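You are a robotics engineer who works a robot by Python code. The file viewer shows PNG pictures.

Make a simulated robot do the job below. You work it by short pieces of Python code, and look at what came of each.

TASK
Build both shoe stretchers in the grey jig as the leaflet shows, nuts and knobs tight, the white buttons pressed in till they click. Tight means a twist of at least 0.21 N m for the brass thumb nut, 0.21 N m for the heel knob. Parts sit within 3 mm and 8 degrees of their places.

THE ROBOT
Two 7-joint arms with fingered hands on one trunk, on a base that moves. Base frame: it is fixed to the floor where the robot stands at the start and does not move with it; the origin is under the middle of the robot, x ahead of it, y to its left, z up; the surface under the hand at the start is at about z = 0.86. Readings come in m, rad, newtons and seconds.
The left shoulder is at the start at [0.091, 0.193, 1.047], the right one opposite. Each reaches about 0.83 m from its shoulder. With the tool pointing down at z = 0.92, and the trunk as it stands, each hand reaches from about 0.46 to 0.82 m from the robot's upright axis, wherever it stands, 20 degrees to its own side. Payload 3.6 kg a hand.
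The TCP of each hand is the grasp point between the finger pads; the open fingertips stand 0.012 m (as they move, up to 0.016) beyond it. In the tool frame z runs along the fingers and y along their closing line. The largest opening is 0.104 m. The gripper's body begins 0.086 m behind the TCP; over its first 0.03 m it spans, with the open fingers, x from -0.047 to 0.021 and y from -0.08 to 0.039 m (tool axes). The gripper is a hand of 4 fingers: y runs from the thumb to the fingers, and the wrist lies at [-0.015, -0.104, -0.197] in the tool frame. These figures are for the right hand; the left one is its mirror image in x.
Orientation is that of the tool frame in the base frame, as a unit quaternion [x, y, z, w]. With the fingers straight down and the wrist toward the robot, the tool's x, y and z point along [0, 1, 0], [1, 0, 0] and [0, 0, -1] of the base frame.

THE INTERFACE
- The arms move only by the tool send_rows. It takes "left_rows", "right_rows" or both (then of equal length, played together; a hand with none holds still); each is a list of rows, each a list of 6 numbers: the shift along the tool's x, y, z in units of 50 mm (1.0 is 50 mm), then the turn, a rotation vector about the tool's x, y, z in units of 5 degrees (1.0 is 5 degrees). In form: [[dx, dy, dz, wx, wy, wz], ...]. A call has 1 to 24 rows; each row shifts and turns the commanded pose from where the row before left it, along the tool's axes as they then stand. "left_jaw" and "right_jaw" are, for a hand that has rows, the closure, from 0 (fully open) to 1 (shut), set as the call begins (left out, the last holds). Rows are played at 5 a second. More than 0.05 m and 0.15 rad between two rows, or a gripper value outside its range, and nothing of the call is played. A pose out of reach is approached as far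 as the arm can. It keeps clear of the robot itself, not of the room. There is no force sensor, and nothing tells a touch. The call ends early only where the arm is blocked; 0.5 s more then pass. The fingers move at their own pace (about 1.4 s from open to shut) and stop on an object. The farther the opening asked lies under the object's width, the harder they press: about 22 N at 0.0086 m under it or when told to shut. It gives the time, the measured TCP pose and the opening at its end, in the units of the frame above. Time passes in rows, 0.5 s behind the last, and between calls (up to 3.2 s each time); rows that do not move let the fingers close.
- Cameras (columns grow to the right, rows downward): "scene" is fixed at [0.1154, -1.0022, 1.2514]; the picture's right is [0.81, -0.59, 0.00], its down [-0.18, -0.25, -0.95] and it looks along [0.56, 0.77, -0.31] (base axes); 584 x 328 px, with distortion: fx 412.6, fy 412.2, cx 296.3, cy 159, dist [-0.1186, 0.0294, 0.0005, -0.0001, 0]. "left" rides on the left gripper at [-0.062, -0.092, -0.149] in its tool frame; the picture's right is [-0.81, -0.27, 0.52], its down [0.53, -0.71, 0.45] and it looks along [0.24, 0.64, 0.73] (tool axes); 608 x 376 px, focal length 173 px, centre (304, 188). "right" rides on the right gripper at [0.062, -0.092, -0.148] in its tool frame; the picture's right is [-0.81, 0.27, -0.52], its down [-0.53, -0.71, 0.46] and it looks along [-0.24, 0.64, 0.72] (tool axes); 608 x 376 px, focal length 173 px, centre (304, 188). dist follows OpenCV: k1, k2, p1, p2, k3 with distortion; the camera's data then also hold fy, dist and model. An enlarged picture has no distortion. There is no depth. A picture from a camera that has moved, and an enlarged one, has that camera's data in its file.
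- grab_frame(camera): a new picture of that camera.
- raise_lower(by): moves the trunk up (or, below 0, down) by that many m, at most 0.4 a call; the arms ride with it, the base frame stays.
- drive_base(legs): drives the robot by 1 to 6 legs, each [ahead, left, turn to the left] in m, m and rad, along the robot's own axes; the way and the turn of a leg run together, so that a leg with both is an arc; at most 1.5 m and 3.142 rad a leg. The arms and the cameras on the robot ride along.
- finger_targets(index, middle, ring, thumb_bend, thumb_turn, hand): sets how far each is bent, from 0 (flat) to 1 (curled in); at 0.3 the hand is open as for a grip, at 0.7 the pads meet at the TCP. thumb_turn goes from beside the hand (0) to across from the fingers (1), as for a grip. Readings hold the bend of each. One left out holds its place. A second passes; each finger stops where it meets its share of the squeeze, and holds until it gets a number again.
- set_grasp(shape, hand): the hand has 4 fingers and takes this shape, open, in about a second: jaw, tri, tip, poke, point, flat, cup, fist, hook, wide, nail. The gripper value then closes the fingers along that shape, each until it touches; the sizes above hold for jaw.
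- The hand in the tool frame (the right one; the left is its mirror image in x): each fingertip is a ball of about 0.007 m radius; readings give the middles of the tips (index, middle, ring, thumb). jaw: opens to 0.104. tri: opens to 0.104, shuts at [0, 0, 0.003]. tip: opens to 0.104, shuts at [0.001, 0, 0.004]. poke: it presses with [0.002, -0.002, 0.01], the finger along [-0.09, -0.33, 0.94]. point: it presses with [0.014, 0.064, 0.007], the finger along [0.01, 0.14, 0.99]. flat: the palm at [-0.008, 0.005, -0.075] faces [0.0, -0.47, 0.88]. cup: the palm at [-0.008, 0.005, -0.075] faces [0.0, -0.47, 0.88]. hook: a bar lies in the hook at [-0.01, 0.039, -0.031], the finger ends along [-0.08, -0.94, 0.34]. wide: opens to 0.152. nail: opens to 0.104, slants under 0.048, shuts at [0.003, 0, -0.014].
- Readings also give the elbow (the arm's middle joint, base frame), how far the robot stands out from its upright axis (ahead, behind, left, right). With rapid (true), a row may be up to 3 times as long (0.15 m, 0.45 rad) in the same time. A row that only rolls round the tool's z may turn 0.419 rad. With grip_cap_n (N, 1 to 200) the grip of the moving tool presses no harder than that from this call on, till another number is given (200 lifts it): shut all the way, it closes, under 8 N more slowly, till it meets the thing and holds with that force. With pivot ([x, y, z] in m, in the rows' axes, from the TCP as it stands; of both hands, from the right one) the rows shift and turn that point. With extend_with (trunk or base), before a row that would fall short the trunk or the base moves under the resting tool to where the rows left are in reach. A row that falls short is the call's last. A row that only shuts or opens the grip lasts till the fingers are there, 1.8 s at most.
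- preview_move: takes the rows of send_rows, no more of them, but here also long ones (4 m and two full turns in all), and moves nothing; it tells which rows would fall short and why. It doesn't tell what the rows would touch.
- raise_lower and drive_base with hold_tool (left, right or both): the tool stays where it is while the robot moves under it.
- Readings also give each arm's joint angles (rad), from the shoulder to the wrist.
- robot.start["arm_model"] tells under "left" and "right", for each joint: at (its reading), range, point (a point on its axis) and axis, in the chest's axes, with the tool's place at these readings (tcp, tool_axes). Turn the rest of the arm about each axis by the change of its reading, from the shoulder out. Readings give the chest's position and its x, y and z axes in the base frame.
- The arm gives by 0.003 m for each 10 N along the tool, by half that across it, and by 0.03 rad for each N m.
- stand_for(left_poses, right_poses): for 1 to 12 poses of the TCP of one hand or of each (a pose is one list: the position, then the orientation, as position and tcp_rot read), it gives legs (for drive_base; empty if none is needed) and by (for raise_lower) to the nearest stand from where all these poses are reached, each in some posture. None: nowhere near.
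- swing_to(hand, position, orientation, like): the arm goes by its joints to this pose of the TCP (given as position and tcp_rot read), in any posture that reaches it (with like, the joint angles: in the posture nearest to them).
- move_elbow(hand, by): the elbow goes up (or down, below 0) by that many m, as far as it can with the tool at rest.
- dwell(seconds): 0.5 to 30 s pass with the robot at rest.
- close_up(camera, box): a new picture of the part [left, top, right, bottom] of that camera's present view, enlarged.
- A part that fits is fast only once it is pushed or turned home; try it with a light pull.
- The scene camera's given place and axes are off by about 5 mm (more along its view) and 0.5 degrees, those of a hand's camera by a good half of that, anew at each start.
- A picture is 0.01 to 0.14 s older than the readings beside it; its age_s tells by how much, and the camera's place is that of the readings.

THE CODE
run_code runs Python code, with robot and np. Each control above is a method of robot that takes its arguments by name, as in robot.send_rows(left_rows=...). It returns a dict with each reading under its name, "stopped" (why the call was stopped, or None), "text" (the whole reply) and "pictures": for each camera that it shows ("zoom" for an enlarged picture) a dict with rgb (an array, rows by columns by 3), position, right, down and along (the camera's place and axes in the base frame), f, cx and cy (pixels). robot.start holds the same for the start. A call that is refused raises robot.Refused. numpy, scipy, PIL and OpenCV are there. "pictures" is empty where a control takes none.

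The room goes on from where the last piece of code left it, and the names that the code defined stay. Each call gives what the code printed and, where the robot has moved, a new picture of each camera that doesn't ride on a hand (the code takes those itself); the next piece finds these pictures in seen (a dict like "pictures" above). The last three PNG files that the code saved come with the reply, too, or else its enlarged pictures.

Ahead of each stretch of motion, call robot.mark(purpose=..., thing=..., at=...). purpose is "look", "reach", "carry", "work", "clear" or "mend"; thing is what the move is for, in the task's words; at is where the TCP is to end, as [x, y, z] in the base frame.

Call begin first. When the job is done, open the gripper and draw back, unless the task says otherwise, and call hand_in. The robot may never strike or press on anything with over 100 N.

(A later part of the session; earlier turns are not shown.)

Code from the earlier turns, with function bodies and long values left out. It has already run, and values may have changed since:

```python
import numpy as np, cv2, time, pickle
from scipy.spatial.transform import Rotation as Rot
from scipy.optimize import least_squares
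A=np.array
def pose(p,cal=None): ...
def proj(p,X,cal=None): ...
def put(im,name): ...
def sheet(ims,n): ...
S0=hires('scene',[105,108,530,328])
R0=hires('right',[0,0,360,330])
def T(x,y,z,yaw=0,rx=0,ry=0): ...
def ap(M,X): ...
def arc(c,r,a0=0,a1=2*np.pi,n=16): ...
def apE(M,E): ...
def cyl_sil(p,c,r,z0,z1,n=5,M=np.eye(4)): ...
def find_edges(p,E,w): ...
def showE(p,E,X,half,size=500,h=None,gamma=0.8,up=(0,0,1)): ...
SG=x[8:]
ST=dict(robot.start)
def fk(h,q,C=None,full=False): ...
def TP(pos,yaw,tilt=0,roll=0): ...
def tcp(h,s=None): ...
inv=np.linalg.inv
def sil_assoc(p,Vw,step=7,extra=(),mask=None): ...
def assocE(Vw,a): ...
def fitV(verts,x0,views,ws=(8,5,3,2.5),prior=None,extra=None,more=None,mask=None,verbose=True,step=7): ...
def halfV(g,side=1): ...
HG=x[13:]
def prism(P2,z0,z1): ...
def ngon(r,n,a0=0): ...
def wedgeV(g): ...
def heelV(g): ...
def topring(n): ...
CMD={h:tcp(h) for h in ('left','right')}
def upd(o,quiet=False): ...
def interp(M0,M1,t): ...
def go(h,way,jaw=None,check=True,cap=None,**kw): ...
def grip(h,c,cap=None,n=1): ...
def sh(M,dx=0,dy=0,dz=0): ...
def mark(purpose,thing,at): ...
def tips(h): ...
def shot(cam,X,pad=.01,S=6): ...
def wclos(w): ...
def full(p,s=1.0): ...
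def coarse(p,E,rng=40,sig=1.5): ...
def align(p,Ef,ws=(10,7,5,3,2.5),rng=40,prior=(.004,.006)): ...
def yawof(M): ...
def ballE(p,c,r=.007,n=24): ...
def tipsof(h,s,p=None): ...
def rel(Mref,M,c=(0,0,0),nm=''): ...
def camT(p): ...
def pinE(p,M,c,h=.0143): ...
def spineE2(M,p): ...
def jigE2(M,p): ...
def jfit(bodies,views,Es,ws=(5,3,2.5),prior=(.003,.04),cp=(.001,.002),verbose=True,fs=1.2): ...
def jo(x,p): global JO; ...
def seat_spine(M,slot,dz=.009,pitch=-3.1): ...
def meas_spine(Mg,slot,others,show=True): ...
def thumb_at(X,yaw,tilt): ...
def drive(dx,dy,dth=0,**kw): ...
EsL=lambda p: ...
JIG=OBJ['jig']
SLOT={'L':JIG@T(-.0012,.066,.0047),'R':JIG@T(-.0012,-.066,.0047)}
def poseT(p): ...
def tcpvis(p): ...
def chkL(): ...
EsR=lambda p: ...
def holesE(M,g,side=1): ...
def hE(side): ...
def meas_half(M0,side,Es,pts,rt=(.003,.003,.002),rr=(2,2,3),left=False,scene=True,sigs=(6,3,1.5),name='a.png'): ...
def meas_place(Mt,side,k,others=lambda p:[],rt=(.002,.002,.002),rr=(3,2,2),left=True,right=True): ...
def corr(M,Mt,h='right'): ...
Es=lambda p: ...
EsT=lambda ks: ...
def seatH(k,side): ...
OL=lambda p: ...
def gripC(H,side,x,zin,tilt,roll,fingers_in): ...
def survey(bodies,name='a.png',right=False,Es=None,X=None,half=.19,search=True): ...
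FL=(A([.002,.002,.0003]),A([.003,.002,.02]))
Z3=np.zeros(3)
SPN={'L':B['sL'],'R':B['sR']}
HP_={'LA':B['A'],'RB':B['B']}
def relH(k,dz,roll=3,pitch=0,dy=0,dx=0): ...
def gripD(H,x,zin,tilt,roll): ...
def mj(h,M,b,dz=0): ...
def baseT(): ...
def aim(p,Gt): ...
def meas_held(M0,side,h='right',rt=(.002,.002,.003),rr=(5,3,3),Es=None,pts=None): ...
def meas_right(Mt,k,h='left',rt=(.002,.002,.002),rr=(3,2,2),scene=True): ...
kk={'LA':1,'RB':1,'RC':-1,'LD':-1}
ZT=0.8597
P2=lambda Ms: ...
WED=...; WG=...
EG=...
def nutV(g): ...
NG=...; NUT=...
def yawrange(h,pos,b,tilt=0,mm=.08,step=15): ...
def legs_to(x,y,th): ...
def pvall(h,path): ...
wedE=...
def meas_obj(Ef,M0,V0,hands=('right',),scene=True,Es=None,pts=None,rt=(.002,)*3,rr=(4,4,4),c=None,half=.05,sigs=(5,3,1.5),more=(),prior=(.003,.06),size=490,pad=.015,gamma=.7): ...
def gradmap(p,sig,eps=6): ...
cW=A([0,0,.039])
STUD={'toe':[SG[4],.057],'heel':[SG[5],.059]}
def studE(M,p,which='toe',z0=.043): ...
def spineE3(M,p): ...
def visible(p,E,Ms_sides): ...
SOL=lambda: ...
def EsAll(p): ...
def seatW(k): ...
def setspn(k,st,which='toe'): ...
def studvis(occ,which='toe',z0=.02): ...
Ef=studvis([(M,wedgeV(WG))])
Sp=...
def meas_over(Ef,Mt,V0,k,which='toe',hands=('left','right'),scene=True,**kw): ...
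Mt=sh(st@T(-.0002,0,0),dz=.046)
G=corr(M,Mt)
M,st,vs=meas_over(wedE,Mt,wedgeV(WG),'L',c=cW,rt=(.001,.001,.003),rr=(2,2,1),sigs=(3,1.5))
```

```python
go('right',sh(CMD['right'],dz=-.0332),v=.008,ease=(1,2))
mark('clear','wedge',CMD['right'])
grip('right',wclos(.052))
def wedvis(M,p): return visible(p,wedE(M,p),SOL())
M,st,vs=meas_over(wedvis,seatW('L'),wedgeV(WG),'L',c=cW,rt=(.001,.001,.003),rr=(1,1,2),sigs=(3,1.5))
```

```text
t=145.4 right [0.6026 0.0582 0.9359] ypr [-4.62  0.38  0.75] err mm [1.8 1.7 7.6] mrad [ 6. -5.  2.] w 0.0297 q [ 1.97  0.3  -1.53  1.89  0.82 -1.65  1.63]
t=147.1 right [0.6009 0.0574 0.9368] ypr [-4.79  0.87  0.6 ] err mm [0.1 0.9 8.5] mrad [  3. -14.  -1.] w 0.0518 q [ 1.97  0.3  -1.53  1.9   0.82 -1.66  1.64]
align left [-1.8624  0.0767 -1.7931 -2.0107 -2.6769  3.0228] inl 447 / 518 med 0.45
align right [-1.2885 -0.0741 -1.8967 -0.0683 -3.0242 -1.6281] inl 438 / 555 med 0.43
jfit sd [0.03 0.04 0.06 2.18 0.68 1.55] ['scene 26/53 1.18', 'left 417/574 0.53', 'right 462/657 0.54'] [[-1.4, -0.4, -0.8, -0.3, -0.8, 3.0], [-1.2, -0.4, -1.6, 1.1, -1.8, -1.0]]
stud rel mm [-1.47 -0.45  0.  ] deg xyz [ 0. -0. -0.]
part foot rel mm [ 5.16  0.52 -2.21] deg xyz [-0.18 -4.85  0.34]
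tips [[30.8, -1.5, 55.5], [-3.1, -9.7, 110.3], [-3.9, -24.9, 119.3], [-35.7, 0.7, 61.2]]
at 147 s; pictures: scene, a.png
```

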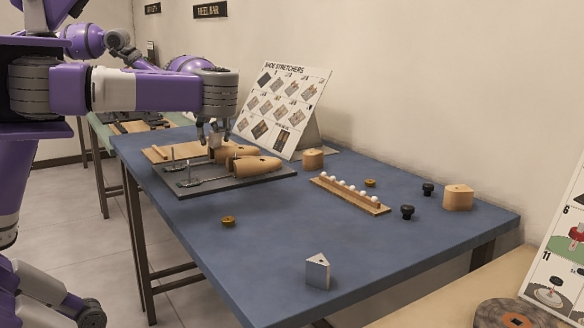

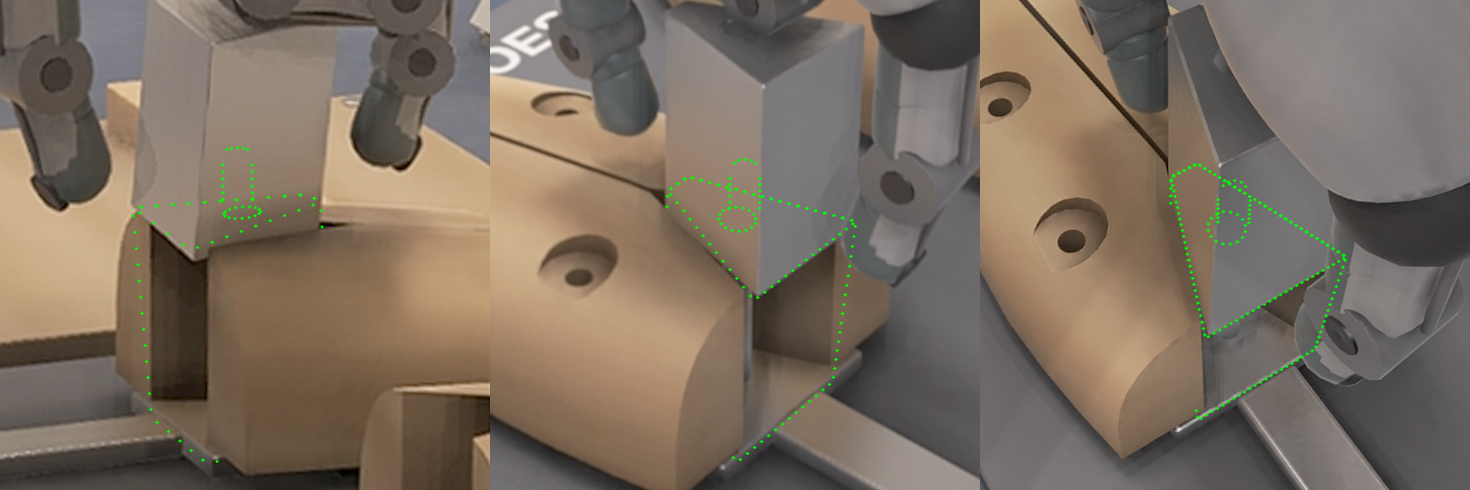

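```python
mark('mend','wedge',sh(CMD['right'],dz=.028))
go('right',sh(CMD['right'],dz=.0285),v=.01,ease=(1,1))
M,st,vs=meas_over(wedvis,sh(seatW('L'),dz=.041),wedgeV(WG),'L',c=cW,rt=(.002,.002,.004),rr=(3,3,3),sigs=(4,3,1.5),half=.04)
```

```text
t=148.9 right [0.6021 0.0566 0.9562] ypr [-4.78  0.06  0.41] err mm [ 1.3  0.1 -0.6] mrad [ 1.  1. -1.] w 0.0525 q [ 2.    0.3  -1.49  1.9   0.87 -1.69  1.6 ]
align left [-1.7568 -0.3079 -2.1993 -1.5386 -2.9049  3.6159] inl 475 / 588 med 0.36
align right [-1.1434 -1.0321 -0.9691  1.3829 -0.0063  1.2841] inl 425 / 562 med 0.49
jfit sd [0.04 0.03 0.04 1.43 1.46 1.37] ['scene 25/46 0.73', 'left 476/679 0.50', 'right 409/670 0.71'] [[-1.4, -0.1, -1.6, -1.0, -1.8, 3.1], [-1.1, -1.0, -1.0, 1.1, 0.1, 1.2]]
stud rel mm [ 0.3  -0.36  0.  ] deg xyz [-0. -0.  0.]
part foot rel mm [ 4.61  2.12 41.05] deg xyz [  1.68  -5.06 -10.07]
tips [[29.4, 3.5, 31.3], [-0.7, -8.9, 86.0], [0.0, -24.6, 96.7], [-37.0, -7.1, 38.7]]
at 149 s; pictures: scene, a.png
```

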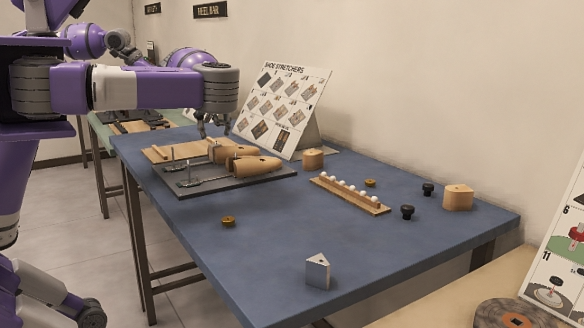

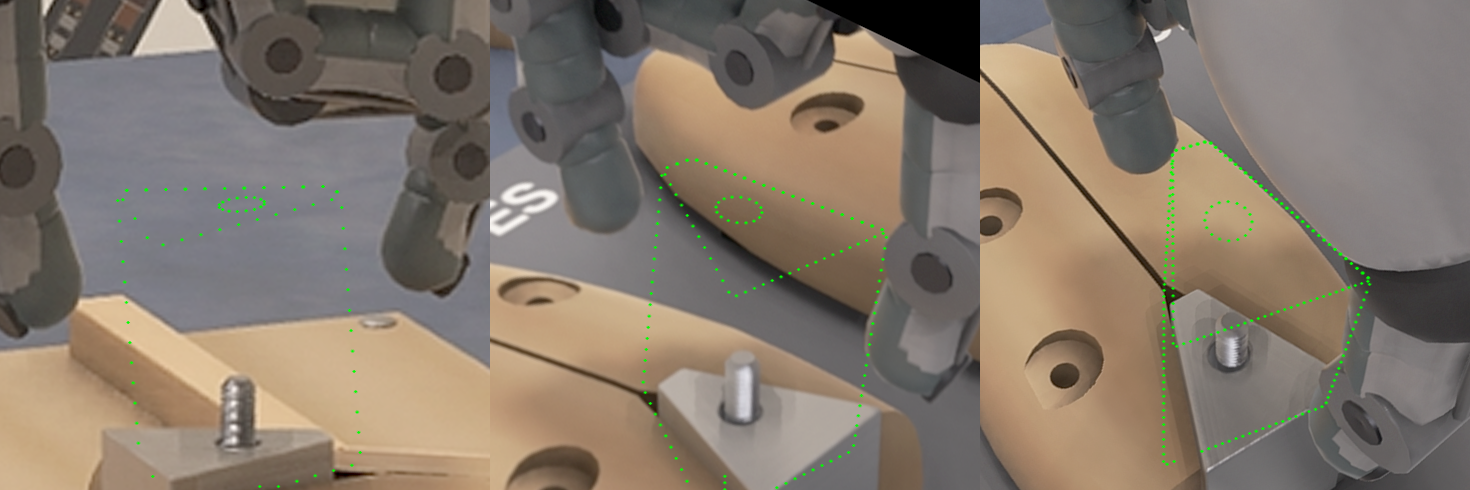

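```python
WP={'L':seatW('L')}
def SOLS(skip=None): return [(HP_[k],halfV(HG,s)) for k,s in kk.items() if k!=skip]+[(M,wedgeV(WG)) for k,M in WP.items() if 'w'+k!=skip]+[(M,heelV(EG)) for k,M in EP.items() if 'e'+k!=skip]
EP={}
SOL=lambda:SOLS()
def heelE(M,p):
    Vw=ap(M,heelV(EG)); return np.concatenate([assocE(Vw,sil_assoc(p,Vw,7,topring(15))),apE(M,arc([0,0,EG[5]],EG[6]))])
def vis(Ef): return lambda M,p:visible(p,Ef(M,p),SOLS())
def EsAll(p): return visible(p,np.concatenate([jigE2(JIG,p)]+[spineE3(SPN[k],p) for k in 'LR']+[hE(s)(HP_[k],p) for k,s in kk.items()]+[wedE(M,p) for M in WP.values()]+[heelE(M,p) for M in EP.values()]),SOLS())
EsJ=lambda p:visible(p,jigE2(JIG,p),SOLS())
def survey(hands=('left','right'),scene=True,show=True,X=None,half=.16):
    pts=ap(JIG,[[-.16,.12,0],[-.16,-.12,0],[.16,-.12,0],[.16,.12,0.03],[-.12,.07,.09]]); vs=[shot('scene',pts)] if scene else []
    for h in hands:
        p=shot(h,pts); align(p,EsAll,rng=12,prior=(.001,.002)); vs.append(p)
    HF=(A([.002,.002,.0005]),A([.01,.005,.02])); b={}
    for k in 'LR': b['s'+k]=(vis(spineE3),SPN[k],Z3,FL)
    for k,s in kk.items(): b[k]=(vis(hE(s)),HP_[k],A([.081,.014*s,0]),HF)
    for k in WP: b['w'+k]=(vis(wedE),WP[k],cW,(A([.001,.001,.002]),A([.01,.01,.05])))
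    for k in EP: b['e'+k]=(vis(heelE),EP[k],cW,(A([.001,.001,.002]),A([.01,.01,.05])))
    Ms=dict(zip(b,jfit(list(b.values()),vs,EsJ,ws=(6,4,3,2.5))))
    for k in 'LR': SPN[k]=Ms['s'+k]; rel(SLOT[k],SPN[k],nm='spine'+k)
    for k,s in kk.items(): HP_[k]=Ms[k]; rel(seatH(k[0],s),Ms[k],(.081,.014*s,0),k)
    for k in WP: WP[k]=Ms['w'+k]; rel(seatW(k),WP[k],cW,'wedge'+k)
    for k in EP: EP[k]=Ms['e'+k]; rel(SPN[k]@T(SG[5],0,0),EP[k],cW,'heel'+k)
    if show: put(sheet([showE(p,EsAll(p),JIG[:3,3]+[0,0,.03] if X is None else X,half,740,h=480) for p in vs],2),'a.png')
    return vs
vs=survey(X=ap(SPN['L'],[.02,0,.03]),half=.06)
```

```text
align left [-1.829  -0.2482 -2.3805 -1.9147 -3.062   3.5536] inl 758 / 919 med 0.37
align right [-1.5582 -1.1933 -1.1517  1.3114 -1.1127  2.2965] inl 627 / 788 med 0.49
jfit sd [0.03 0.05 0.06 1.01 0.59 0.57] ['scene 523/679 0.38', 'left 773/955 0.30', 'right 681/815 0.23'] [[-0.8, 0.5, -1.5, -1.5, -0.7, 1.7], [-1.3, -0.2, -1.3, -1.2, -0.4, 0.3]]
spineL rel mm [-0.38 -0.29 -0.07] deg xyz [ 0.02  0.01 -0.17]
spineR rel mm [ 0.07 -0.79 -0.5 ] deg xyz [ 0.14  0.16 -0.28]
LA rel mm [-0.16 -0.13  0.18] deg xyz [-0.17 -0.12 -0.34]
RB rel mm [-0.15 -0.09  0.95] deg xyz [-0.27 -0.24  0.27]
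RC rel mm [0.79 0.49 1.06] deg xyz [-0.05 -0.23  0.23]
LD rel mm [0.87 0.37 0.51] deg xyz [ 0.05 -0.17 -0.15]
wedgeL rel mm [0.04 0.68 0.08] deg xyz [-0.31 -0.18 -0.14]
at 149 s; pictures: a.png
```

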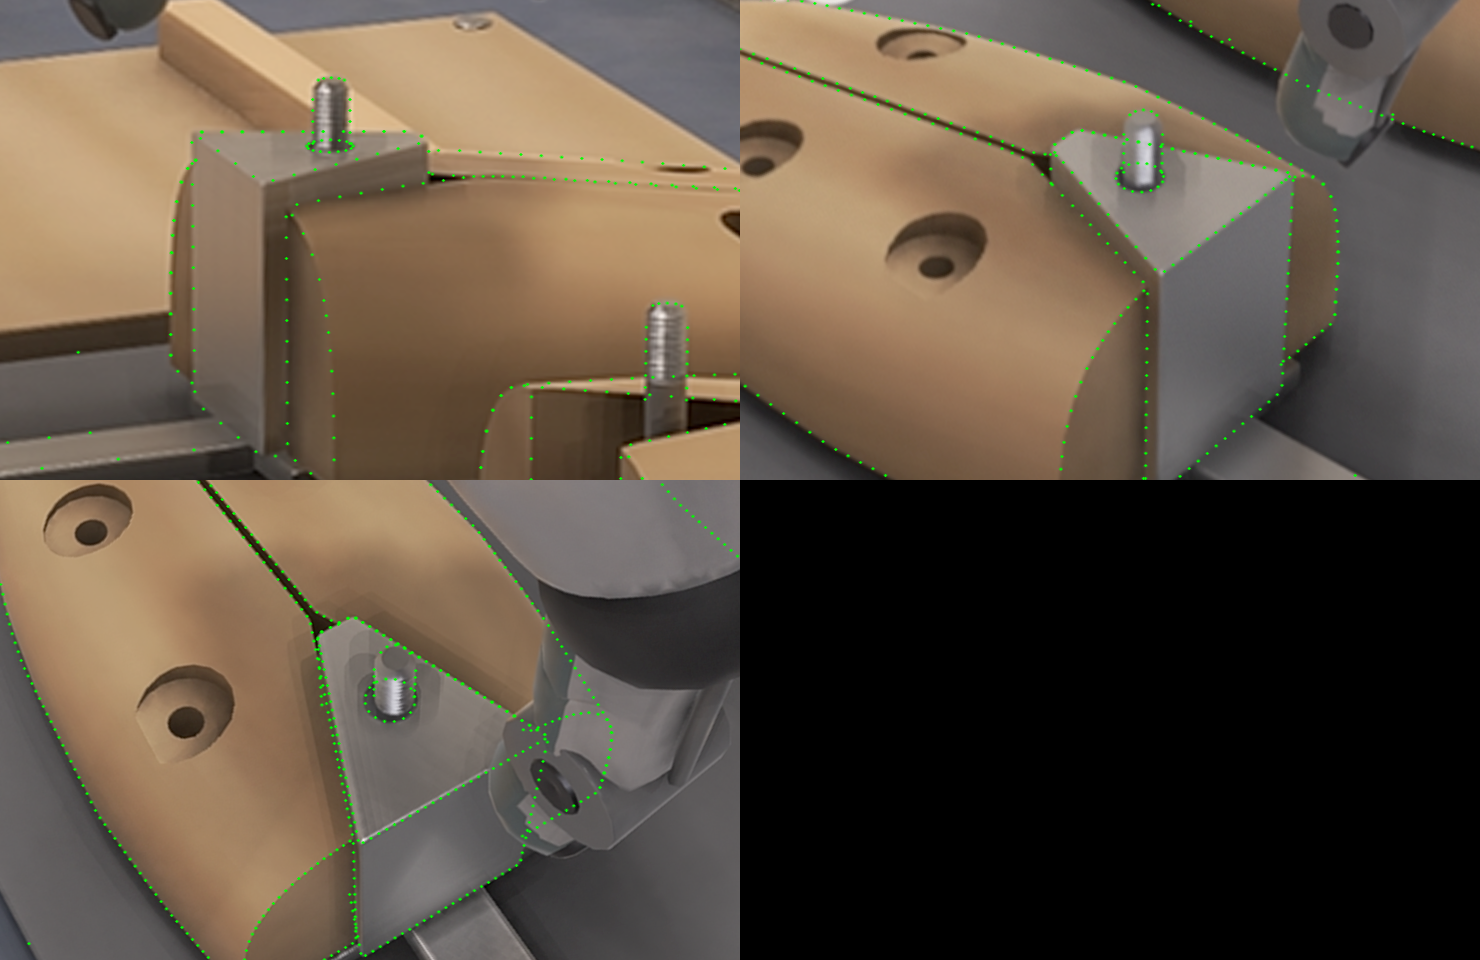

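```python
GW=TP(ap(WED[1],[-.0015,-.0005,.042]),yawof(WED[1]))
mark('reach','second wedge',GW)
w0=sh(CMD['right'],dy=-.05,dz=.03); w1=TP([.60,-.33,.99],-50)
go('right',[w0,w1,sh(GW,dz=.08),sh(GW,dz=.035)],v=.048,blend=[.025,.12,.025],ease=(3,4))
Rh=shot('right',np.concatenate([ap(WED[1],wedgeV(WG)),tips('right')[[0,3]]]),.02); Rh['dT']=np.zeros(6)
S=shot('scene',np.concatenate([ap(WED[1],wedgeV(WG)),tips('right')]),.03)
align(Rh,lambda p:wedE(WED[1],p),rng=15,prior=(.001,.002)); rel(CMD['right'],tcpvis(Rh))
tp=ap(tcpvis(Rh),ST['right_fingertips']); print(ap(inv(WED[1]),tp)[[0,3]]*1000)
put(sheet([showE(p,np.concatenate([wedE(WED[1],p),ballE(p,tp[0]),ballE(p,tp[3])]),ap(WED[1],[0,0,.05]),.06,500) for p in (Rh,S)],2),'a.png')
```

```text
t=153.2 right [ 0.4761 -0.5756  0.937 ] ypr [-86.45   0.11  -0.  ] err mm [-0.4 -0.7  0.3] mrad [-2. -0.  2.] w 0.0525 q [ 1.82  1.66 -1.41  1.82  0.92 -1.55  1.71]
align right [ 2.1291  0.2796  1.4575  0.7958 -1.2344 -1.5356] inl 173 / 183 med 0.19
 rel mm [ 0.84  0.14 -0.03] deg xyz [-0.01  0.03 -0.02]
[[ 30.6376   0.4539  72.5398]
 [-36.9626   0.134   73.6264]]
at 153 s; pictures: scene, a.png
```

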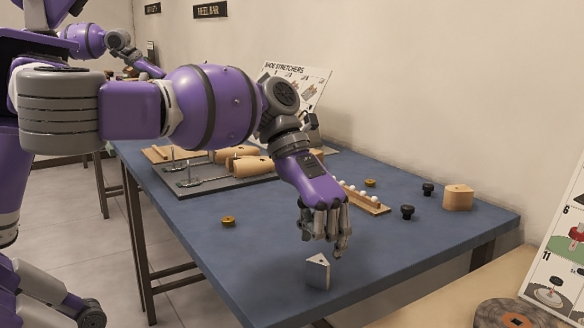

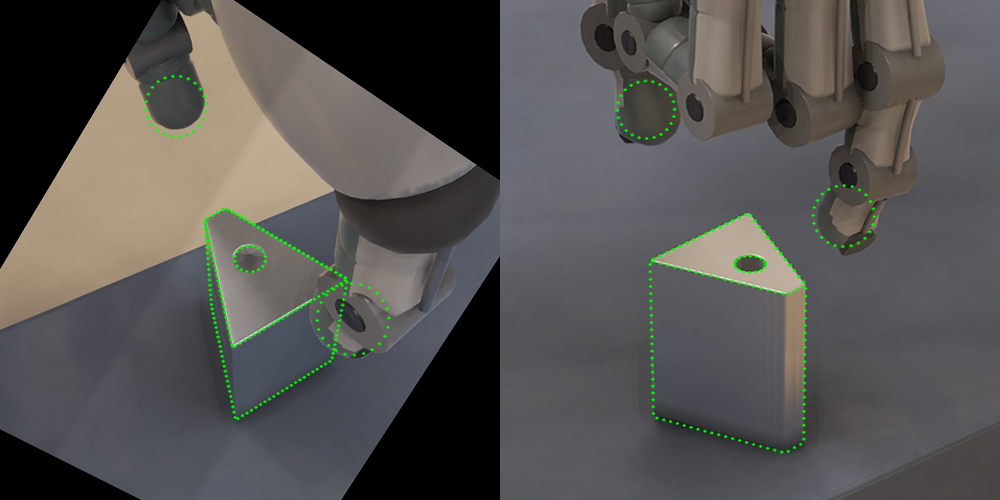

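```python
G0=sh(CMD['right'],*(WED[1][:3,:3]@[.0008,-.0003,-.0345]))
go('right',G0,v=.02,ease=(1,2))
grip('right',1.0,cap=12)
Mg=WED[1]@T(-.0014,0,-.001)
Mt=sh(seatW('R'),dz=.062); G=Mt@inv(Mg)@G0
mark('carry','second wedge',sh(G,dz=-.05))
u=sh(G0); u[2,3]=.985; w1=interp(u,G,.55); w1[:3,3]=[.61,-.33,.995]; g2=G.copy(); g2[2,3]=.995
go('right',[u,w1,g2,G],v=.042,blend=[.04,.12,.012],ease=(3,5))
M,st,vs=meas_over(wedE,Mt,wedgeV(WG),'R',c=cW,rt=(.0015,)*3,rr=(2,2,2),sigs=(3,1.5))
def notch(M):
    out=[]
    for k,s in (('RB',1),('RC',-1)):
        c_=ap(inv(M)@HP_[k],[[0,.0151*s,.04],[.028,.00403*s,.04]]); out.append((s*c_[:,1]-(.0164-(c_[:,0]+.0178)*.3917))*1000)
    return A(out).round(2)
print('gaps at seat (left,right)x(rear,front)',notch(st))
```

```text
t=154.4 right [ 0.4765 -0.5741  0.9011] ypr [-86.45   0.11  -0.  ] err mm [ 0.3  1.6 -1.1] mrad [-2. -0.  2.] w 0.0525 q [ 1.75  1.64 -1.46  1.8   0.9  -1.46  1.78]
t=156.3 right [ 0.4765 -0.5743  0.9013] ypr [-86.45   0.11  -0.  ] err mm [ 0.3  1.4 -0.9] mrad [-2. -0.  2.] w 0.0291 q [ 1.75  1.65 -1.46  1.8   0.9  -1.46  1.78]
t=160.6 right [ 0.5966 -0.0768  0.9824] ypr [-3.65 -0.17  0.16] err mm [0.5 0.  0.8] mrad [ 0.  0. -2.] w 0.0289 q [ 2.    0.74 -1.41  2.14  0.95 -1.61  1.42]
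align left [-0.5999  0.0566 -1.1999 -1.0549  0.3272  1.7612] inl 809 / 876 med 0.27
align right [-1.5053  0.7064 -1.4109 -1.9136  0.7053 -0.8503] inl 695 / 778 med 0.28
jfit sd [0.02 0.03 0.03 0.71 0.63 0.83] ['scene 102/119 0.39', 'left 856/1004 0.30', 'right 718/957 0.32'] [[-0.5, 0.1, -1.1, -1.0, 0.9, 1.8], [-1.6, 0.3, -1.4, -0.4, 0.3, -0.4]]
stud rel mm [ 0.06 -0.03  0.23] deg xyz [ 0.  0. -0.]
part foot rel mm [ 1.12  1.31 64.59] deg xyz [ 0.01 -0.01 -0.69]
tips [[19.6, -0.8, 36.7], [-2.5, -10.6, 100.3], [-4.4, -25.9, 107.0], [-23.6, -1.8, 38.2]]
gaps at seat (left,right)x(rear,front) [[0.43 0.49]
 [0.83 0.6 ]]
at 161 s; pictures: scene, a.png
```

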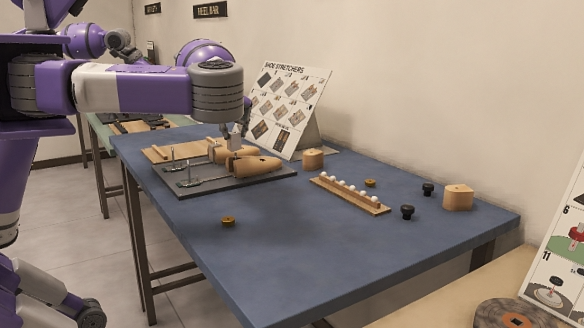

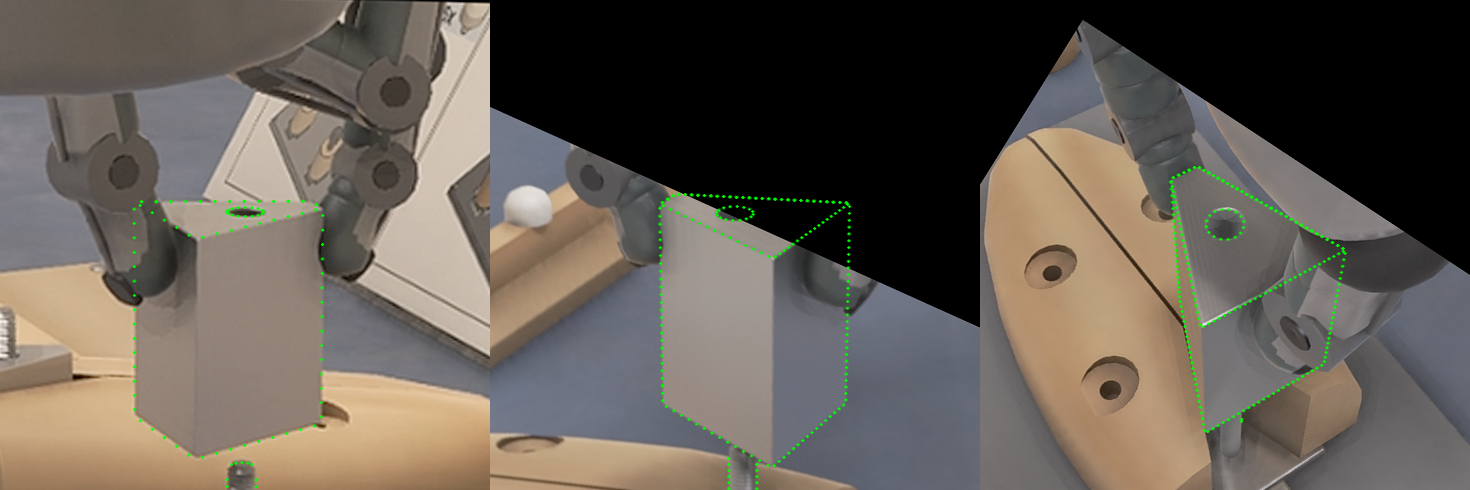

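```python
setspn('R',st)
Mt=sh(st@T(-.0002,-.0001,0),dz=.0595); G=corr(M,Mt)
go('right',G,v=.003,w=.02,ease=(0,1))
M,st,vs=meas_over(wedE,Mt,wedgeV(WG),'R',c=cW,rt=(.001,)*3,rr=(1,1,1),sigs=(3,1.5))
t,_=rel(st,M)
if np.hypot(t[0],t[1])<1.3:
    Mt=sh(st@T(-.0003,-.0001,0),dz=.0435); G=corr(M,Mt)
    go('right',[sh(G,dz=.0145),G],v=.003,w=.02,blend=.0005,ease=(0,1))
    M,st,vs=meas_over(wedE,Mt,wedgeV(WG),'R',c=cW,rt=(.001,.001,.003),rr=(2,2,1),sigs=(3,1.5)); print(notch(M))
```

```text
t=161.8 right [ 0.5958 -0.0768  0.9766] ypr [-2.59 -0.24  0.08] err mm [1.3 1.2 0.1] mrad [-1.  1.  5.] w 0.0289 q [ 1.99  0.74 -1.42  2.15  0.93 -1.59  1.4 ]
align left [-0.6446  0.0584 -1.3029 -1.1194  0.1386  1.8781] inl 786 / 876 med 0.29
align right [-1.0334  0.5117  0.0763 -0.539  -0.0524 -6.5198] inl 668 / 768 med 0.25
jfit sd [0.02 0.03 0.02 0.66 0.58 0.82] ['scene 101/117 0.40', 'left 861/1032 0.33', 'right 728/944 0.29'] [[-0.5, 0.1, -1.2, -1.1, 0.6, 1.9], [-1.1, 0.2, 0.1, 0.6, -0.3, -6.0]]
stud rel mm [-0.   -0.06 -0.06] deg xyz [-0.  0.  0.]
part foot rel mm [ 0.62  0.88 59.43] deg xyz [ 0.1   0.   -0.05]
tips [[19.6, -0.9, 36.8], [-2.6, -10.6, 100.3], [-4.4, -25.9, 107.1], [-23.6, -1.9, 38.2]]
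 rel mm [ 0.62  0.88 59.43] deg xyz [ 0.1   0.   -0.05]
t=163.2 right [ 0.5945 -0.0786  0.961 ] ypr [-2.59 -0.24  0.08] err mm [1.1 0.1 0.4] mrad [1. 1. 4.] w 0.0289 q [ 1.95  0.75 -1.45  2.15  0.88 -1.56  1.42]
align left [-0.5712  0.1325 -1.3389 -0.7667 -0.0115  1.8747] inl 753 / 835 med 0.3
align right [-1.3773  0.7299 -0.0192  1.3065  1.0693 -0.8776] inl 659 / 724 med 0.24
jfit sd [0.02 0.02 0.02 0.65 0.57 0.82] ['scene 86/99 0.30', 'left 835/1002 0.33', 'right 746/907 0.26'] [[-0.5, 0.1, -1.3, -0.6, 0.2, 1.9], [-1.5, 0.6, -0.0, 2.0, 0.8, -0.7]]
stud rel mm [ 0.2   0.06 -0.  ] deg xyz [ 0.  0. -0.]
part foot rel mm [-0.65 -0.37 42.53] deg xyz [0.04 0.04 0.39]
tips [[19.6, -0.9, 36.8], [-2.6, -10.6, 100.3], [-4.5, -25.9, 107.1], [-23.6, -1.8, 38.2]]
[[1.06 0.89]
 [0.56 0.55]]
at 163 s; pictures: scene, a.png
```

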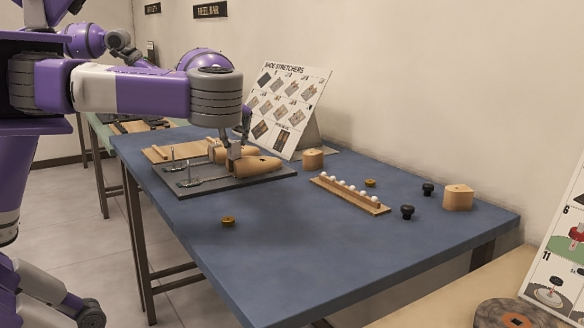

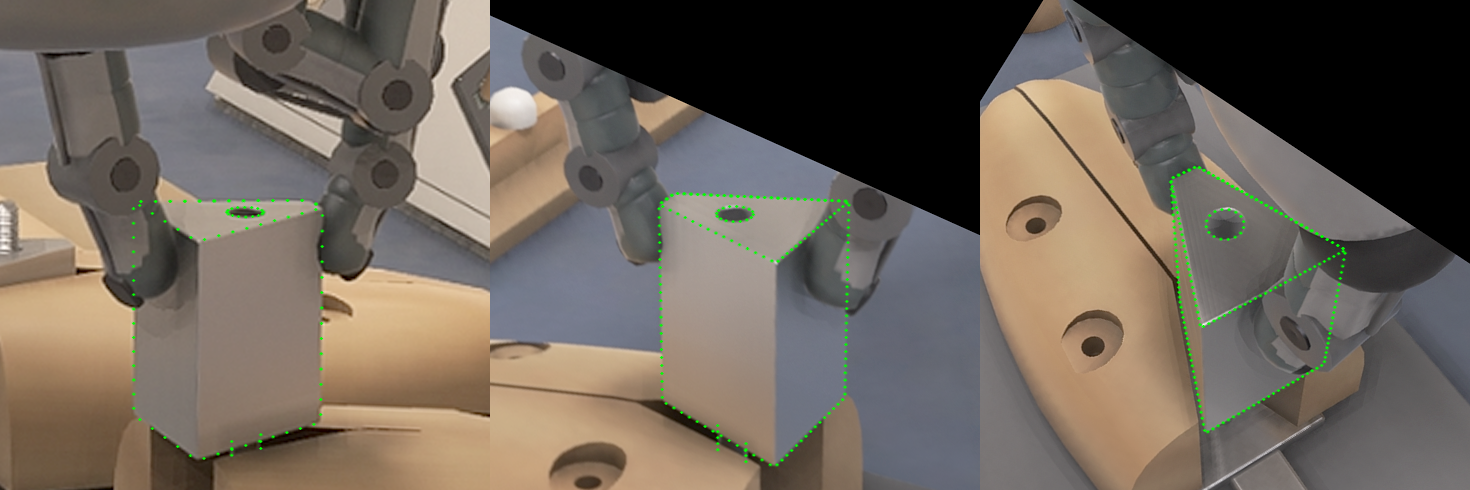

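```python
go('right',sh(CMD['right'],0,.0002,-.0072),v=.003,ease=(0,0))
M,st,vs=meas_over(vis(wedE),sh(M,dz=-.006),wedgeV(WG),'R',c=cW,rt=(.001,.001,.002),rr=(1,1,1),sigs=(3,1.5)); print(notch(M))
t,_=rel(st,M)
if t[2]<36.6:
    go('right',sh(CMD['right'],dz=.0128-t[2]/1000),v=.007,ease=(1,2))
    M,st,vs=meas_over(vis(wedE),sh(st,dz=.013),wedgeV(WG),'R',c=cW,rt=(.001,.001,.003),rr=(1,1,1),sigs=(3,1.5))
```

```text
t=164.3 right [ 0.5952 -0.0781  0.9535] ypr [-2.59 -0.41  0.07] err mm [1.8 0.4 0.1] mrad [1. 4. 4.] w 0.029 q [ 1.94  0.75 -1.46  2.15  0.87 -1.55  1.42]
align left [-0.6302 -0.0409 -1.1686 -0.6312  0.2994  2.0507] inl 743 / 829 med 0.36
align right [-2.5039  0.7248 -0.7258 -0.0892 -0.0238 -0.5136] inl 645 / 713 med 0.35
jfit sd [0.02 0.02 0.02 0.83 0.62 0.93] ['scene 71/79 0.47', 'left 798/976 0.39', 'right 695/886 0.38'] [[-0.6, -0.0, -1.1, -0.6, 0.5, 2.0], [-2.6, 0.7, -0.7, 0.1, -0.2, -0.5]]
stud rel mm [-0. -0. -0.] deg xyz [ 0. -0.  0.]
part foot rel mm [-0.14 -0.9  35.72] deg xyz [-0.42  0.23  1.75]
tips [[19.5, -0.7, 36.8], [-3.1, -10.4, 100.3], [-5.3, -25.7, 106.9], [-22.3, -0.3, 37.9]]
[[ 1.98  1.05]
 [-0.58  0.17]]
 rel mm [-0.14 -0.9  35.72] deg xyz [-0.42  0.23  1.75]
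t=165.8 right [ 0.5937 -0.0777  0.9312] ypr [-2.59 -0.24  0.08] err mm [0.3 0.8 0.7] mrad [1. 1. 4.] w 0.0296 q [ 1.89  0.75 -1.48  2.15  0.8  -1.52  1.44]
align left [-0.6698  0.0827 -1.2405 -0.9475  0.0522  1.9596] inl 723 / 821 med 0.33
align right [-1.3468  0.0236  0.4396  0.4153 -1.2074 -0.9807] inl 569 / 655 med 0.28
jfit sd [0.02 0.02 0.02 1.01 0.58 0.94] ['scene 65/74 0.35', 'left 769/949 0.36', 'right 628/827 0.35'] [[-0.6, 0.1, -1.1, -0.8, 0.2, 1.9], [-1.3, -0.0, 0.4, 0.6, -1.2, -0.9]]
stud rel mm [-0.  0. -0.] deg xyz [ 0.  0. -0.]
part foot rel mm [-0.46 -0.52 13.62] deg xyz [0.11 0.08 0.88]
tips [[19.4, -0.6, 36.9], [-3.0, -10.0, 100.4], [-5.0, -25.3, 107.2], [-22.4, -0.9, 38.0]]
at 166 s; pictures: scene, a.png
```

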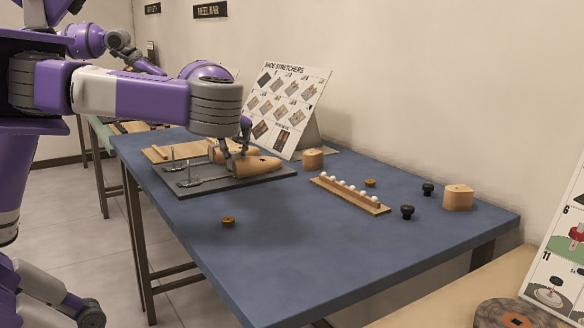

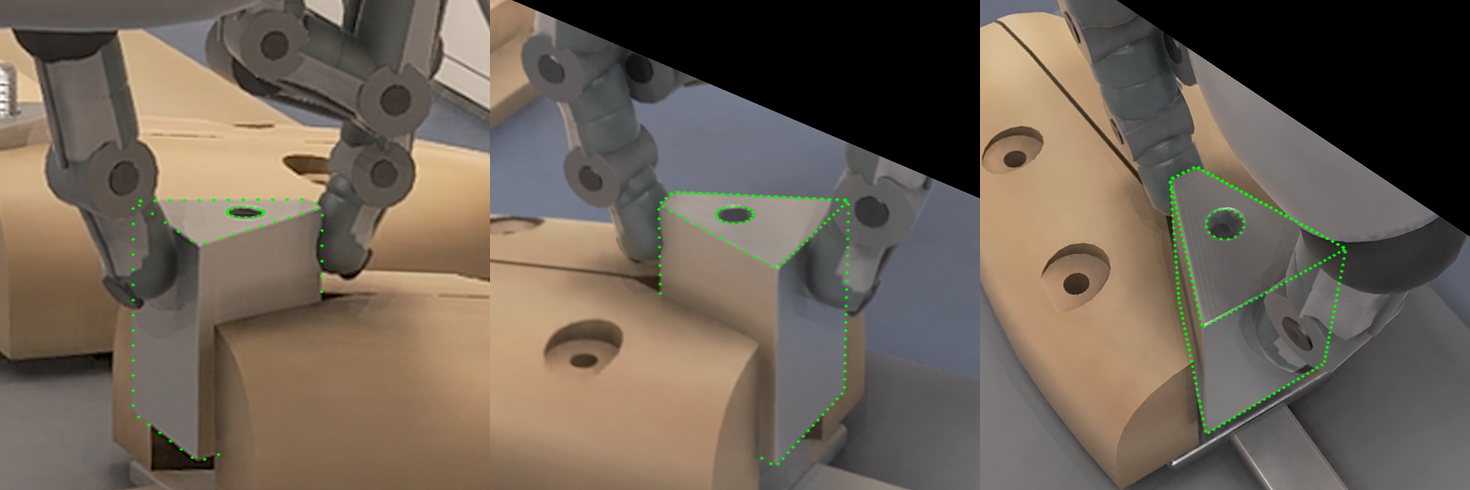

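```python
mark('clear','second wedge',sh(CMD['right'],dz=.05))
grip('right',wclos(.052))
WP['R']=seatW('R')
GN=TP(ap(NUT[0],[0,0,.0138]),70); GN=GN@T(0,-.001,0)
mark('reach','brass thumb nut',GN)
w0=sh(CMD['right'],dz=.055); 
go('right',[w0,sh(GN,dx=.03,dy=.03,dz=.095)],v=.045,blend=.03,ease=(2,2))
upd(robot.set_grasp(shape='tri',hand='right'))
go('right',sh(GN,dz=.03),jaw=wclos(.046),v=.02,ease=(1,2))
vs=survey(hands=('left',),X=ap(SPN['R'],[.02,0,.03]),half=.08)
def nutE(M,p):
    Vw=ap(M,nutV(NG)); return np.concatenate([assocE(Vw,sil_assoc(p,Vw,6,topring(14))),apE(M,arc([0,0,NG[2]],NG[3],n=12))])
Rh=shot('right',np.concatenate([ap(NUT[0],nutV(NG)),tips('right')[[0,1,3]],ap(JIG,[[-.16,-.13,0],[0,-.13,0]])]),.02)
align(Rh,lambda p:np.concatenate([nutE(NUT[0],p),EsAll(p)]),rng=15,prior=(.001,.002)); rel(CMD['right'],tcpvis(Rh))
tp=ap(tcpvis(Rh),ST['right_fingertips']); print((tp-NUT[0][:3,3])*1000,ST['right_width'])
put(showE(Rh,nutE(NUT[0],Rh),ap(NUT[0],[0,0,.02]),.05,600),'b.png')
```

```text
t=167.2 right [ 0.5936 -0.0778  0.9314] ypr [-2.59 -0.24  0.08] err mm [0.2 0.7 0.9] mrad [1. 1. 4.] w 0.0513 q [ 1.89  0.75 -1.48  2.15  0.81 -1.52  1.44]
t=170.2 right [ 0.4853 -0.2754  0.9693] ypr [70.19  0.21  0.15] err mm [ 1.3 -0.   0.8] mrad [4. 1. 3.] w 0.0515 q [ 1.82  1.57 -1.31  2.04  2.05 -1.13 -0.85]
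t=172.8 right [ 0.455  -0.3046  0.9033] ypr [70.19 -0.02  0.11] err mm [ 1.   0.8 -0.2] mrad [0. 2. 3.] w 0.0451 q [ 1.69  1.67 -1.42  2.05  2.07 -0.97 -1.08]
align left [-0.807  -0.0018 -1.3693 -0.6474 -0.7777  1.5302] inl 949 / 1081 med 0.29
jfit sd [0.04 0.09 0.07 1.17 0.68 0.88] ['scene 263/420 0.61', 'left 899/1091 0.23'] [[-0.6, 0.9, -0.4, -0.7, 1.1, 1.5]]
spineL rel mm [-0.37  0.07 -0.1 ] deg xyz [-0.04  0.02  0.01]
spineR rel mm [ 0.05 -0.84 -0.12] deg xyz [ 0.18  0.13 -0.01]
LA rel mm [-0.76  0.42  1.04] deg xyz [ 0.07  0.02 -0.58]
RB rel mm [ 0.88 -1.24  0.28] deg xyz [-1.63 -0.6   0.31]
RC rel mm [0.8  0.1  0.62] deg xyz [ 0.01 -0.17 -0.04]
LD rel mm [ 0.91 -0.25  0.36] deg xyz [-0.09  0.03 -0.52]
wedgeL rel mm [-0.12  0.81  0.46] deg xyz [-0.55 -0.46 -0.1 ]
wedgeR rel mm [0.13 0.59 0.66] deg xyz [-1.08 -0.44  0.84]
align right [ -6.2905   1.4655  -1.9733 -20.0077 -24.7836  -6.6942] inl 159 / 226 med 0.47
 rel mm [-0.26  0.63  0.58] deg xyz [ 0.62 -1.74  0.22]
[[  2.5578  29.5213  38.4659]
 [ 17.968   23.1084  39.48  ]
 [ 19.3854 -14.6716  99.6211]
 [-10.633  -30.1834  40.3643]] 0.0451
at 173 s; pictures: scene, a.png, b.png
```

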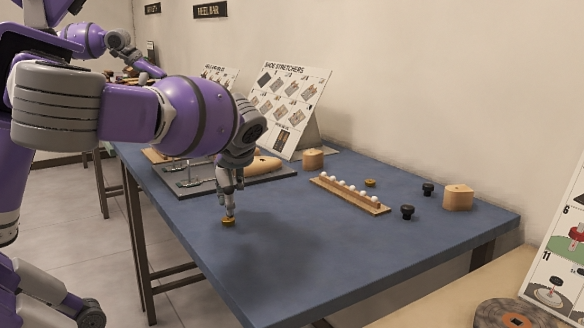

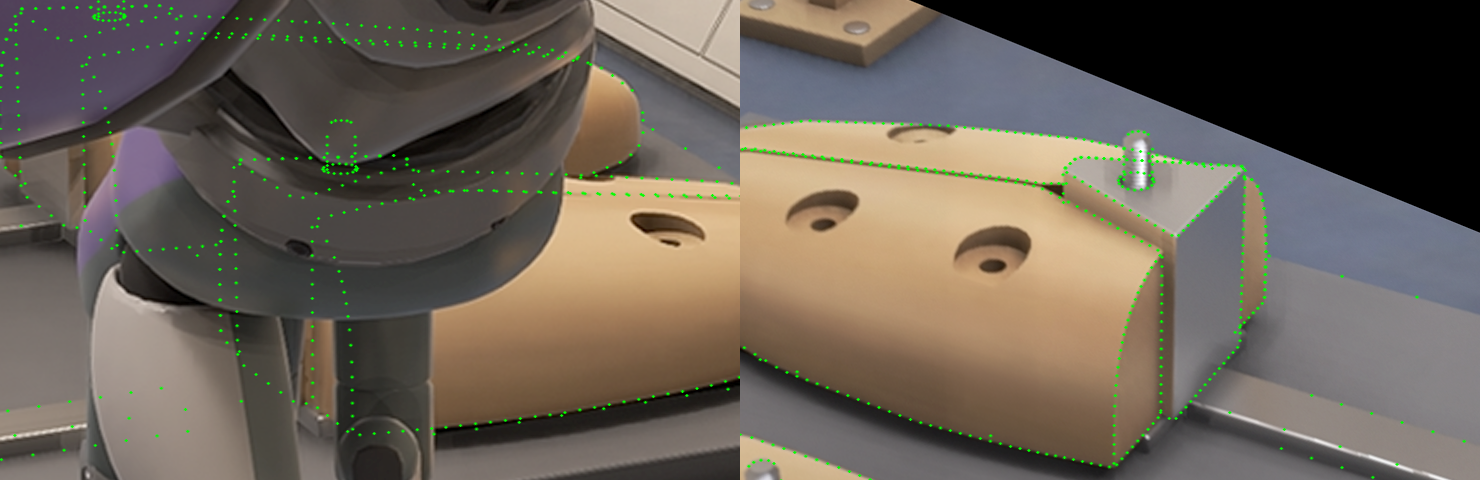

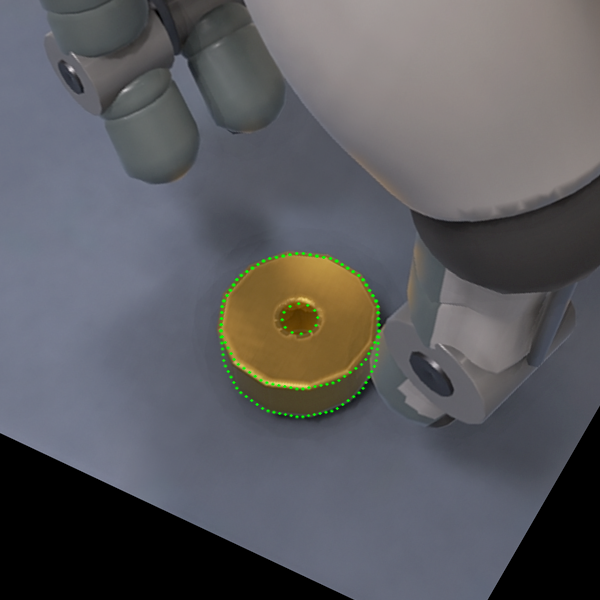

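```python
lib11=r'''
def capsules(own=None):
    out=[]
    for h in ('left','right'):
        F,ps,ax=fk(h,ST[h+'_joint angles'],full=True); M=tcp(h); m=A([-1 if h=='left' else 1,1,1]); t=A(ST[h+'_fingertips'])
        if h!=own: out+=[(ps[1],ps[3],.055),(ps[3],ps[3],.075),(ps[3],ps[5],.058),(ps[5],ps[6],.05),(ps[6],ap(M,A([-.012,-.045,-.125])*m),.045)]
        out.append((ap(M,A([-.012,-.035,-.115])*m),ap(M,A([-.012,.012,-.088])*m),.028))
        tk=t[3]+[0,-.006-.1*(.06+t[3][1]),-.018]; tb=A([0,min(-.036,tk[1]-.003),-.046])
        out+=[(ap(M,t[3]),ap(M,tk),.008),(ap(M,tk),ap(M,tb),.0105),(ap(M,tb),ap(M,A([.002,-.036,-.085])*m),.016)]
        for i in range(3):
            b=A([t[i][0],.028,-.075])
            k=t[i]+[0,.018,-.033] if t[i][2]>-.02 else A([t[i][0],.03,-.036])
            out+=[(ap(M,t[i]),ap(M,k),.009),(ap(M,k),ap(M,b),.010)]
    return out
def robvis(p,E):
    if not len(E): return E
    if 'caps' not in p: p['caps']=capsules(p['cam'])
    P=pose(p)[0]; X=E[:,:3]; d=P-X; L=np.linalg.norm(d,axis=1); d=d/L[:,None]; keep=np.ones(len(E),bool)
    for a,b,r in p['caps']:
        n=max(1,int(np.linalg.norm(b-a)/(r*.6))+1)
        for c in a+np.linspace(0,1,n+1)[:,None]*(b-a):
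            s=((c-X)*d).sum(1); q=np.linalg.norm(c-X-s[:,None]*d,axis=1); keep&=~((q<r)&(s>r*.3)&(s<L-.02))
    uv=proj(p,X); H,W=p['rgb'].shape[:2]; keep&=(uv[:,0]>4)&(uv[:,1]>4)&(uv[:,0]<W-4)&(uv[:,1]<H-4)&(((X-P)@pose(p)[1][:,2])>0)
    return E[keep]
def align(p,Ef,ws=(8,5,3,2.5),rng=12,prior=(.001,.002),verbose=True):
    p['dT']=np.zeros(6); E=robvis(p,Ef(p))
    if len(E)<15: return E
    if rng:
        d,_=coarse(p,E,rng); P,R=pose(p); c=(E[:,:3].mean(0)-P)@R; p['dT'][:3]=-R@A([d[0],d[1],0])*c[2]/p['f']
    for w in ws:
        q,n,ok=find_edges(p,E,w); k=max(1.2,w/2); wt=min(1,np.sqrt(60/max(1,ok.sum())))
        def f(x):
            p['dT']=x; a=((proj(p,E[:,:3])-q)*n).sum(1)[ok]/.5
            return np.r_[wt*np.sign(a)*k*np.sqrt(np.log1p((a/k)**2)),x[:3]/prior[0],x[3:]/prior[1]]
        s=least_squares(f,p['dT'].copy(),x_scale=.001); p['dT']=s.x
    r=((proj(p,E[:,:3])-q)*n).sum(1); good=ok&(abs(r)<1.5)
    if verbose: print('align',p['cam'],(p['dT']*1000).round(1),'inl',good.sum(),'/',len(E),'med',np.median(abs(r[good])).round(2) if good.any() else None)
    return E
def flat(M,z): return T(M[0,3],M[1,3],z,np.radians(yawof(M)))
def vis(Ef,solid=True): return lambda M,p:robvis(p,visible(p,Ef(M,p),SOLS()) if solid else Ef(M,p))
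def EsAll(p): return robvis(p,visible(p,np.concatenate([jigE2(JIG,p)]+[spineE3(SPN[k],p) for k in 'LR']+[hE(s)(HP_[k],p) for k,s in kk.items()]+[wedE(M,p) for M in WP.values()]+[heelE(M,p) for M in EP.values()]),SOLS()))
EsJ=lambda p:robvis(p,visible(p,jigE2(JIG,p),SOLS()))
def nutV(g): r,z0,z1,rh=g; return prism(ngon(r,28),z0,z1)
def nutE(M,p):
    Vw=ap(M,nutV(NG)); return np.concatenate([assocE(Vw,sil_assoc(p,Vw,6,topring(28))),apE(M,arc([0,0,NG[2]],NG[3],n=12))])
'''
open('lib11.py','w').write(lib11); exec(lib11)
ZS=SLOT['L'][2,3]
def survey(hands=('left','right'),scene=True,show=True,X=None,half=.16,free=False,vs=None,quiet=False):
    pts=ap(JIG,[[-.16,.12,0],[-.16,-.12,0],[.16,-.12,0],[.16,.12,0.03],[-.12,.07,.09]])
    if vs is None:
        vs=[shot('scene',pts)] if scene else []
        for h in hands:
            p=shot(h,pts); align(p,EsAll,verbose=not quiet); vs.append(p)
    HF=(A([.002,.002,.0005]),A([.01,.005,.02])) if free else (A([.001,.001,.00003]),A([.0005,.0003,.01])); b={}
    fl=(lambda M:M) if free else (lambda M:flat(M,ZS))
    for k in 'LR': b['s'+k]=(vis(spineE3),fl(SPN[k]),Z3,FL if free else (A([.001,.001,.00003]),A([.0005,.0003,.005])))
    for k,s in kk.items(): b[k]=(vis(hE(s)),fl(HP_[k]),A([.081,.014*s,0]),HF)
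    WF=(A([.001,.001,.002]),A([.01,.01,.05])) if free else (A([.001,.001,.00005]),A([.001,.001,.03]))
    for k in WP: b['w'+k]=(vis(wedE),fl(WP[k]),cW,WF)
    for k in EP: b['e'+k]=(vis(heelE),fl(EP[k]),cW,WF)
    Ms=dict(zip(b,jfit(list(b.values()),vs,EsJ,ws=(6,4,3,2.5)))); o=[]
    def r_(nm,A0,M,c):
        d=inv(A0)@M; o.append('%s %s %s'%(nm,((ap(d,c)-c)*1000).round(1).tolist(),np.degrees(Rot.from_matrix(d[:3,:3]).as_rotvec()).round(1).tolist()))
    for k in 'LR': SPN[k]=Ms['s'+k]; r_('spine'+k,SLOT[k],SPN[k],Z3)
    for k,s in kk.items(): HP_[k]=Ms[k]; r_(k,seatH(k[0],s),Ms[k],A([.081,.014*s,0]))
    for k in WP: WP[k]=Ms['w'+k]; r_('wedge'+k,seatW(k),WP[k],cW)
    for k in EP: EP[k]=Ms['e'+k]; r_('heel'+k,SPN[k]@T(SG[5],0,0),EP[k],cW)
    if not quiet: print('\n'.join(o))
    if show: put(sheet([showE(p,EsAll(p),JIG[:3,3]+[0,0,.03] if X is None else X,half,740,h=480) for p in vs],2),'a.png')
    return vs
for k,s in kk.items(): HP_[k]=seatH(k[0],s)@T(.0008 if s<0 else 0,0,0)
for k in 'LR': WP[k]=seatW(k)@T(0,.0005,0)
vs=survey(vs=vs)
NG=A([.01355,.0041,.0141,.0033])
align(Rh,lambda p:nutE(NUT[0],p)); rel(CMD['right'],tcpvis(Rh))
x,Es_=fitV(lambda x:[ap(T(x[0],x[1],ZT),nutV(x[2:]))],[*NUT[0][:2,3],*NG],[(Rh,[0]),(R0,[0]),(S0,[0])],ws=(5,3,2.5),prior=[.001]*6,extra=lambda p,b,x:topring(28),more=lambda p,b,x:arc([x[0],x[1],ZT+x[4]],x[5],n=12),step=5)
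put(showE(Rh,Es_[0],ap(NUT[0],[0,0,.01]),.022,500),'b.png')
```

```text
jfit sd [0.04 0.08 0.03 0.46 0.25 0.76] ['scene 171/237 0.34', 'left 907/1090 0.22'] [[-0.5, 0.8, -0.1, -0.0, 1.9, 2.3]]
spineL [-0.3, 0.3, -0.0] [-0.0, -0.0, 0.1]
spineR [0.2, -0.6, 0.0] [0.0, 0.0, 0.1]
LA [-0.0, -0.4, 0.0] [0.0, -0.0, -0.5]
RB [-0.0, -0.3, 0.0] [-0.0, -0.0, -0.0]
RC [0.8, -0.2, 0.1] [0.0, -0.0, -0.1]
LD [1.0, -0.4, 0.0] [-0.0, 0.0, -0.4]
wedgeL [0.1, 0.4, 0.0] [-0.1, -0.1, -0.1]
wedgeR [0.5, -0.3, 0.0] [-0.1, -0.0, 1.0]
align right [-1.5 -2.4 -0.8 -1.6  0.9 -0.5] inl 126 / 180 med 0.56
 rel mm [-1.19  0.24  0.47] deg xyz [ 0.12  0.   -0.14]
fit [ 0.4543 -0.3045  0.0135  0.0042  0.0142  0.0034] 
 sd(e-3) [0.03 0.03 0.02 0.06 0.05 0.05] med px 0.61 n [185, 125, 102]
at 173 s; pictures: a.png, b.png
```

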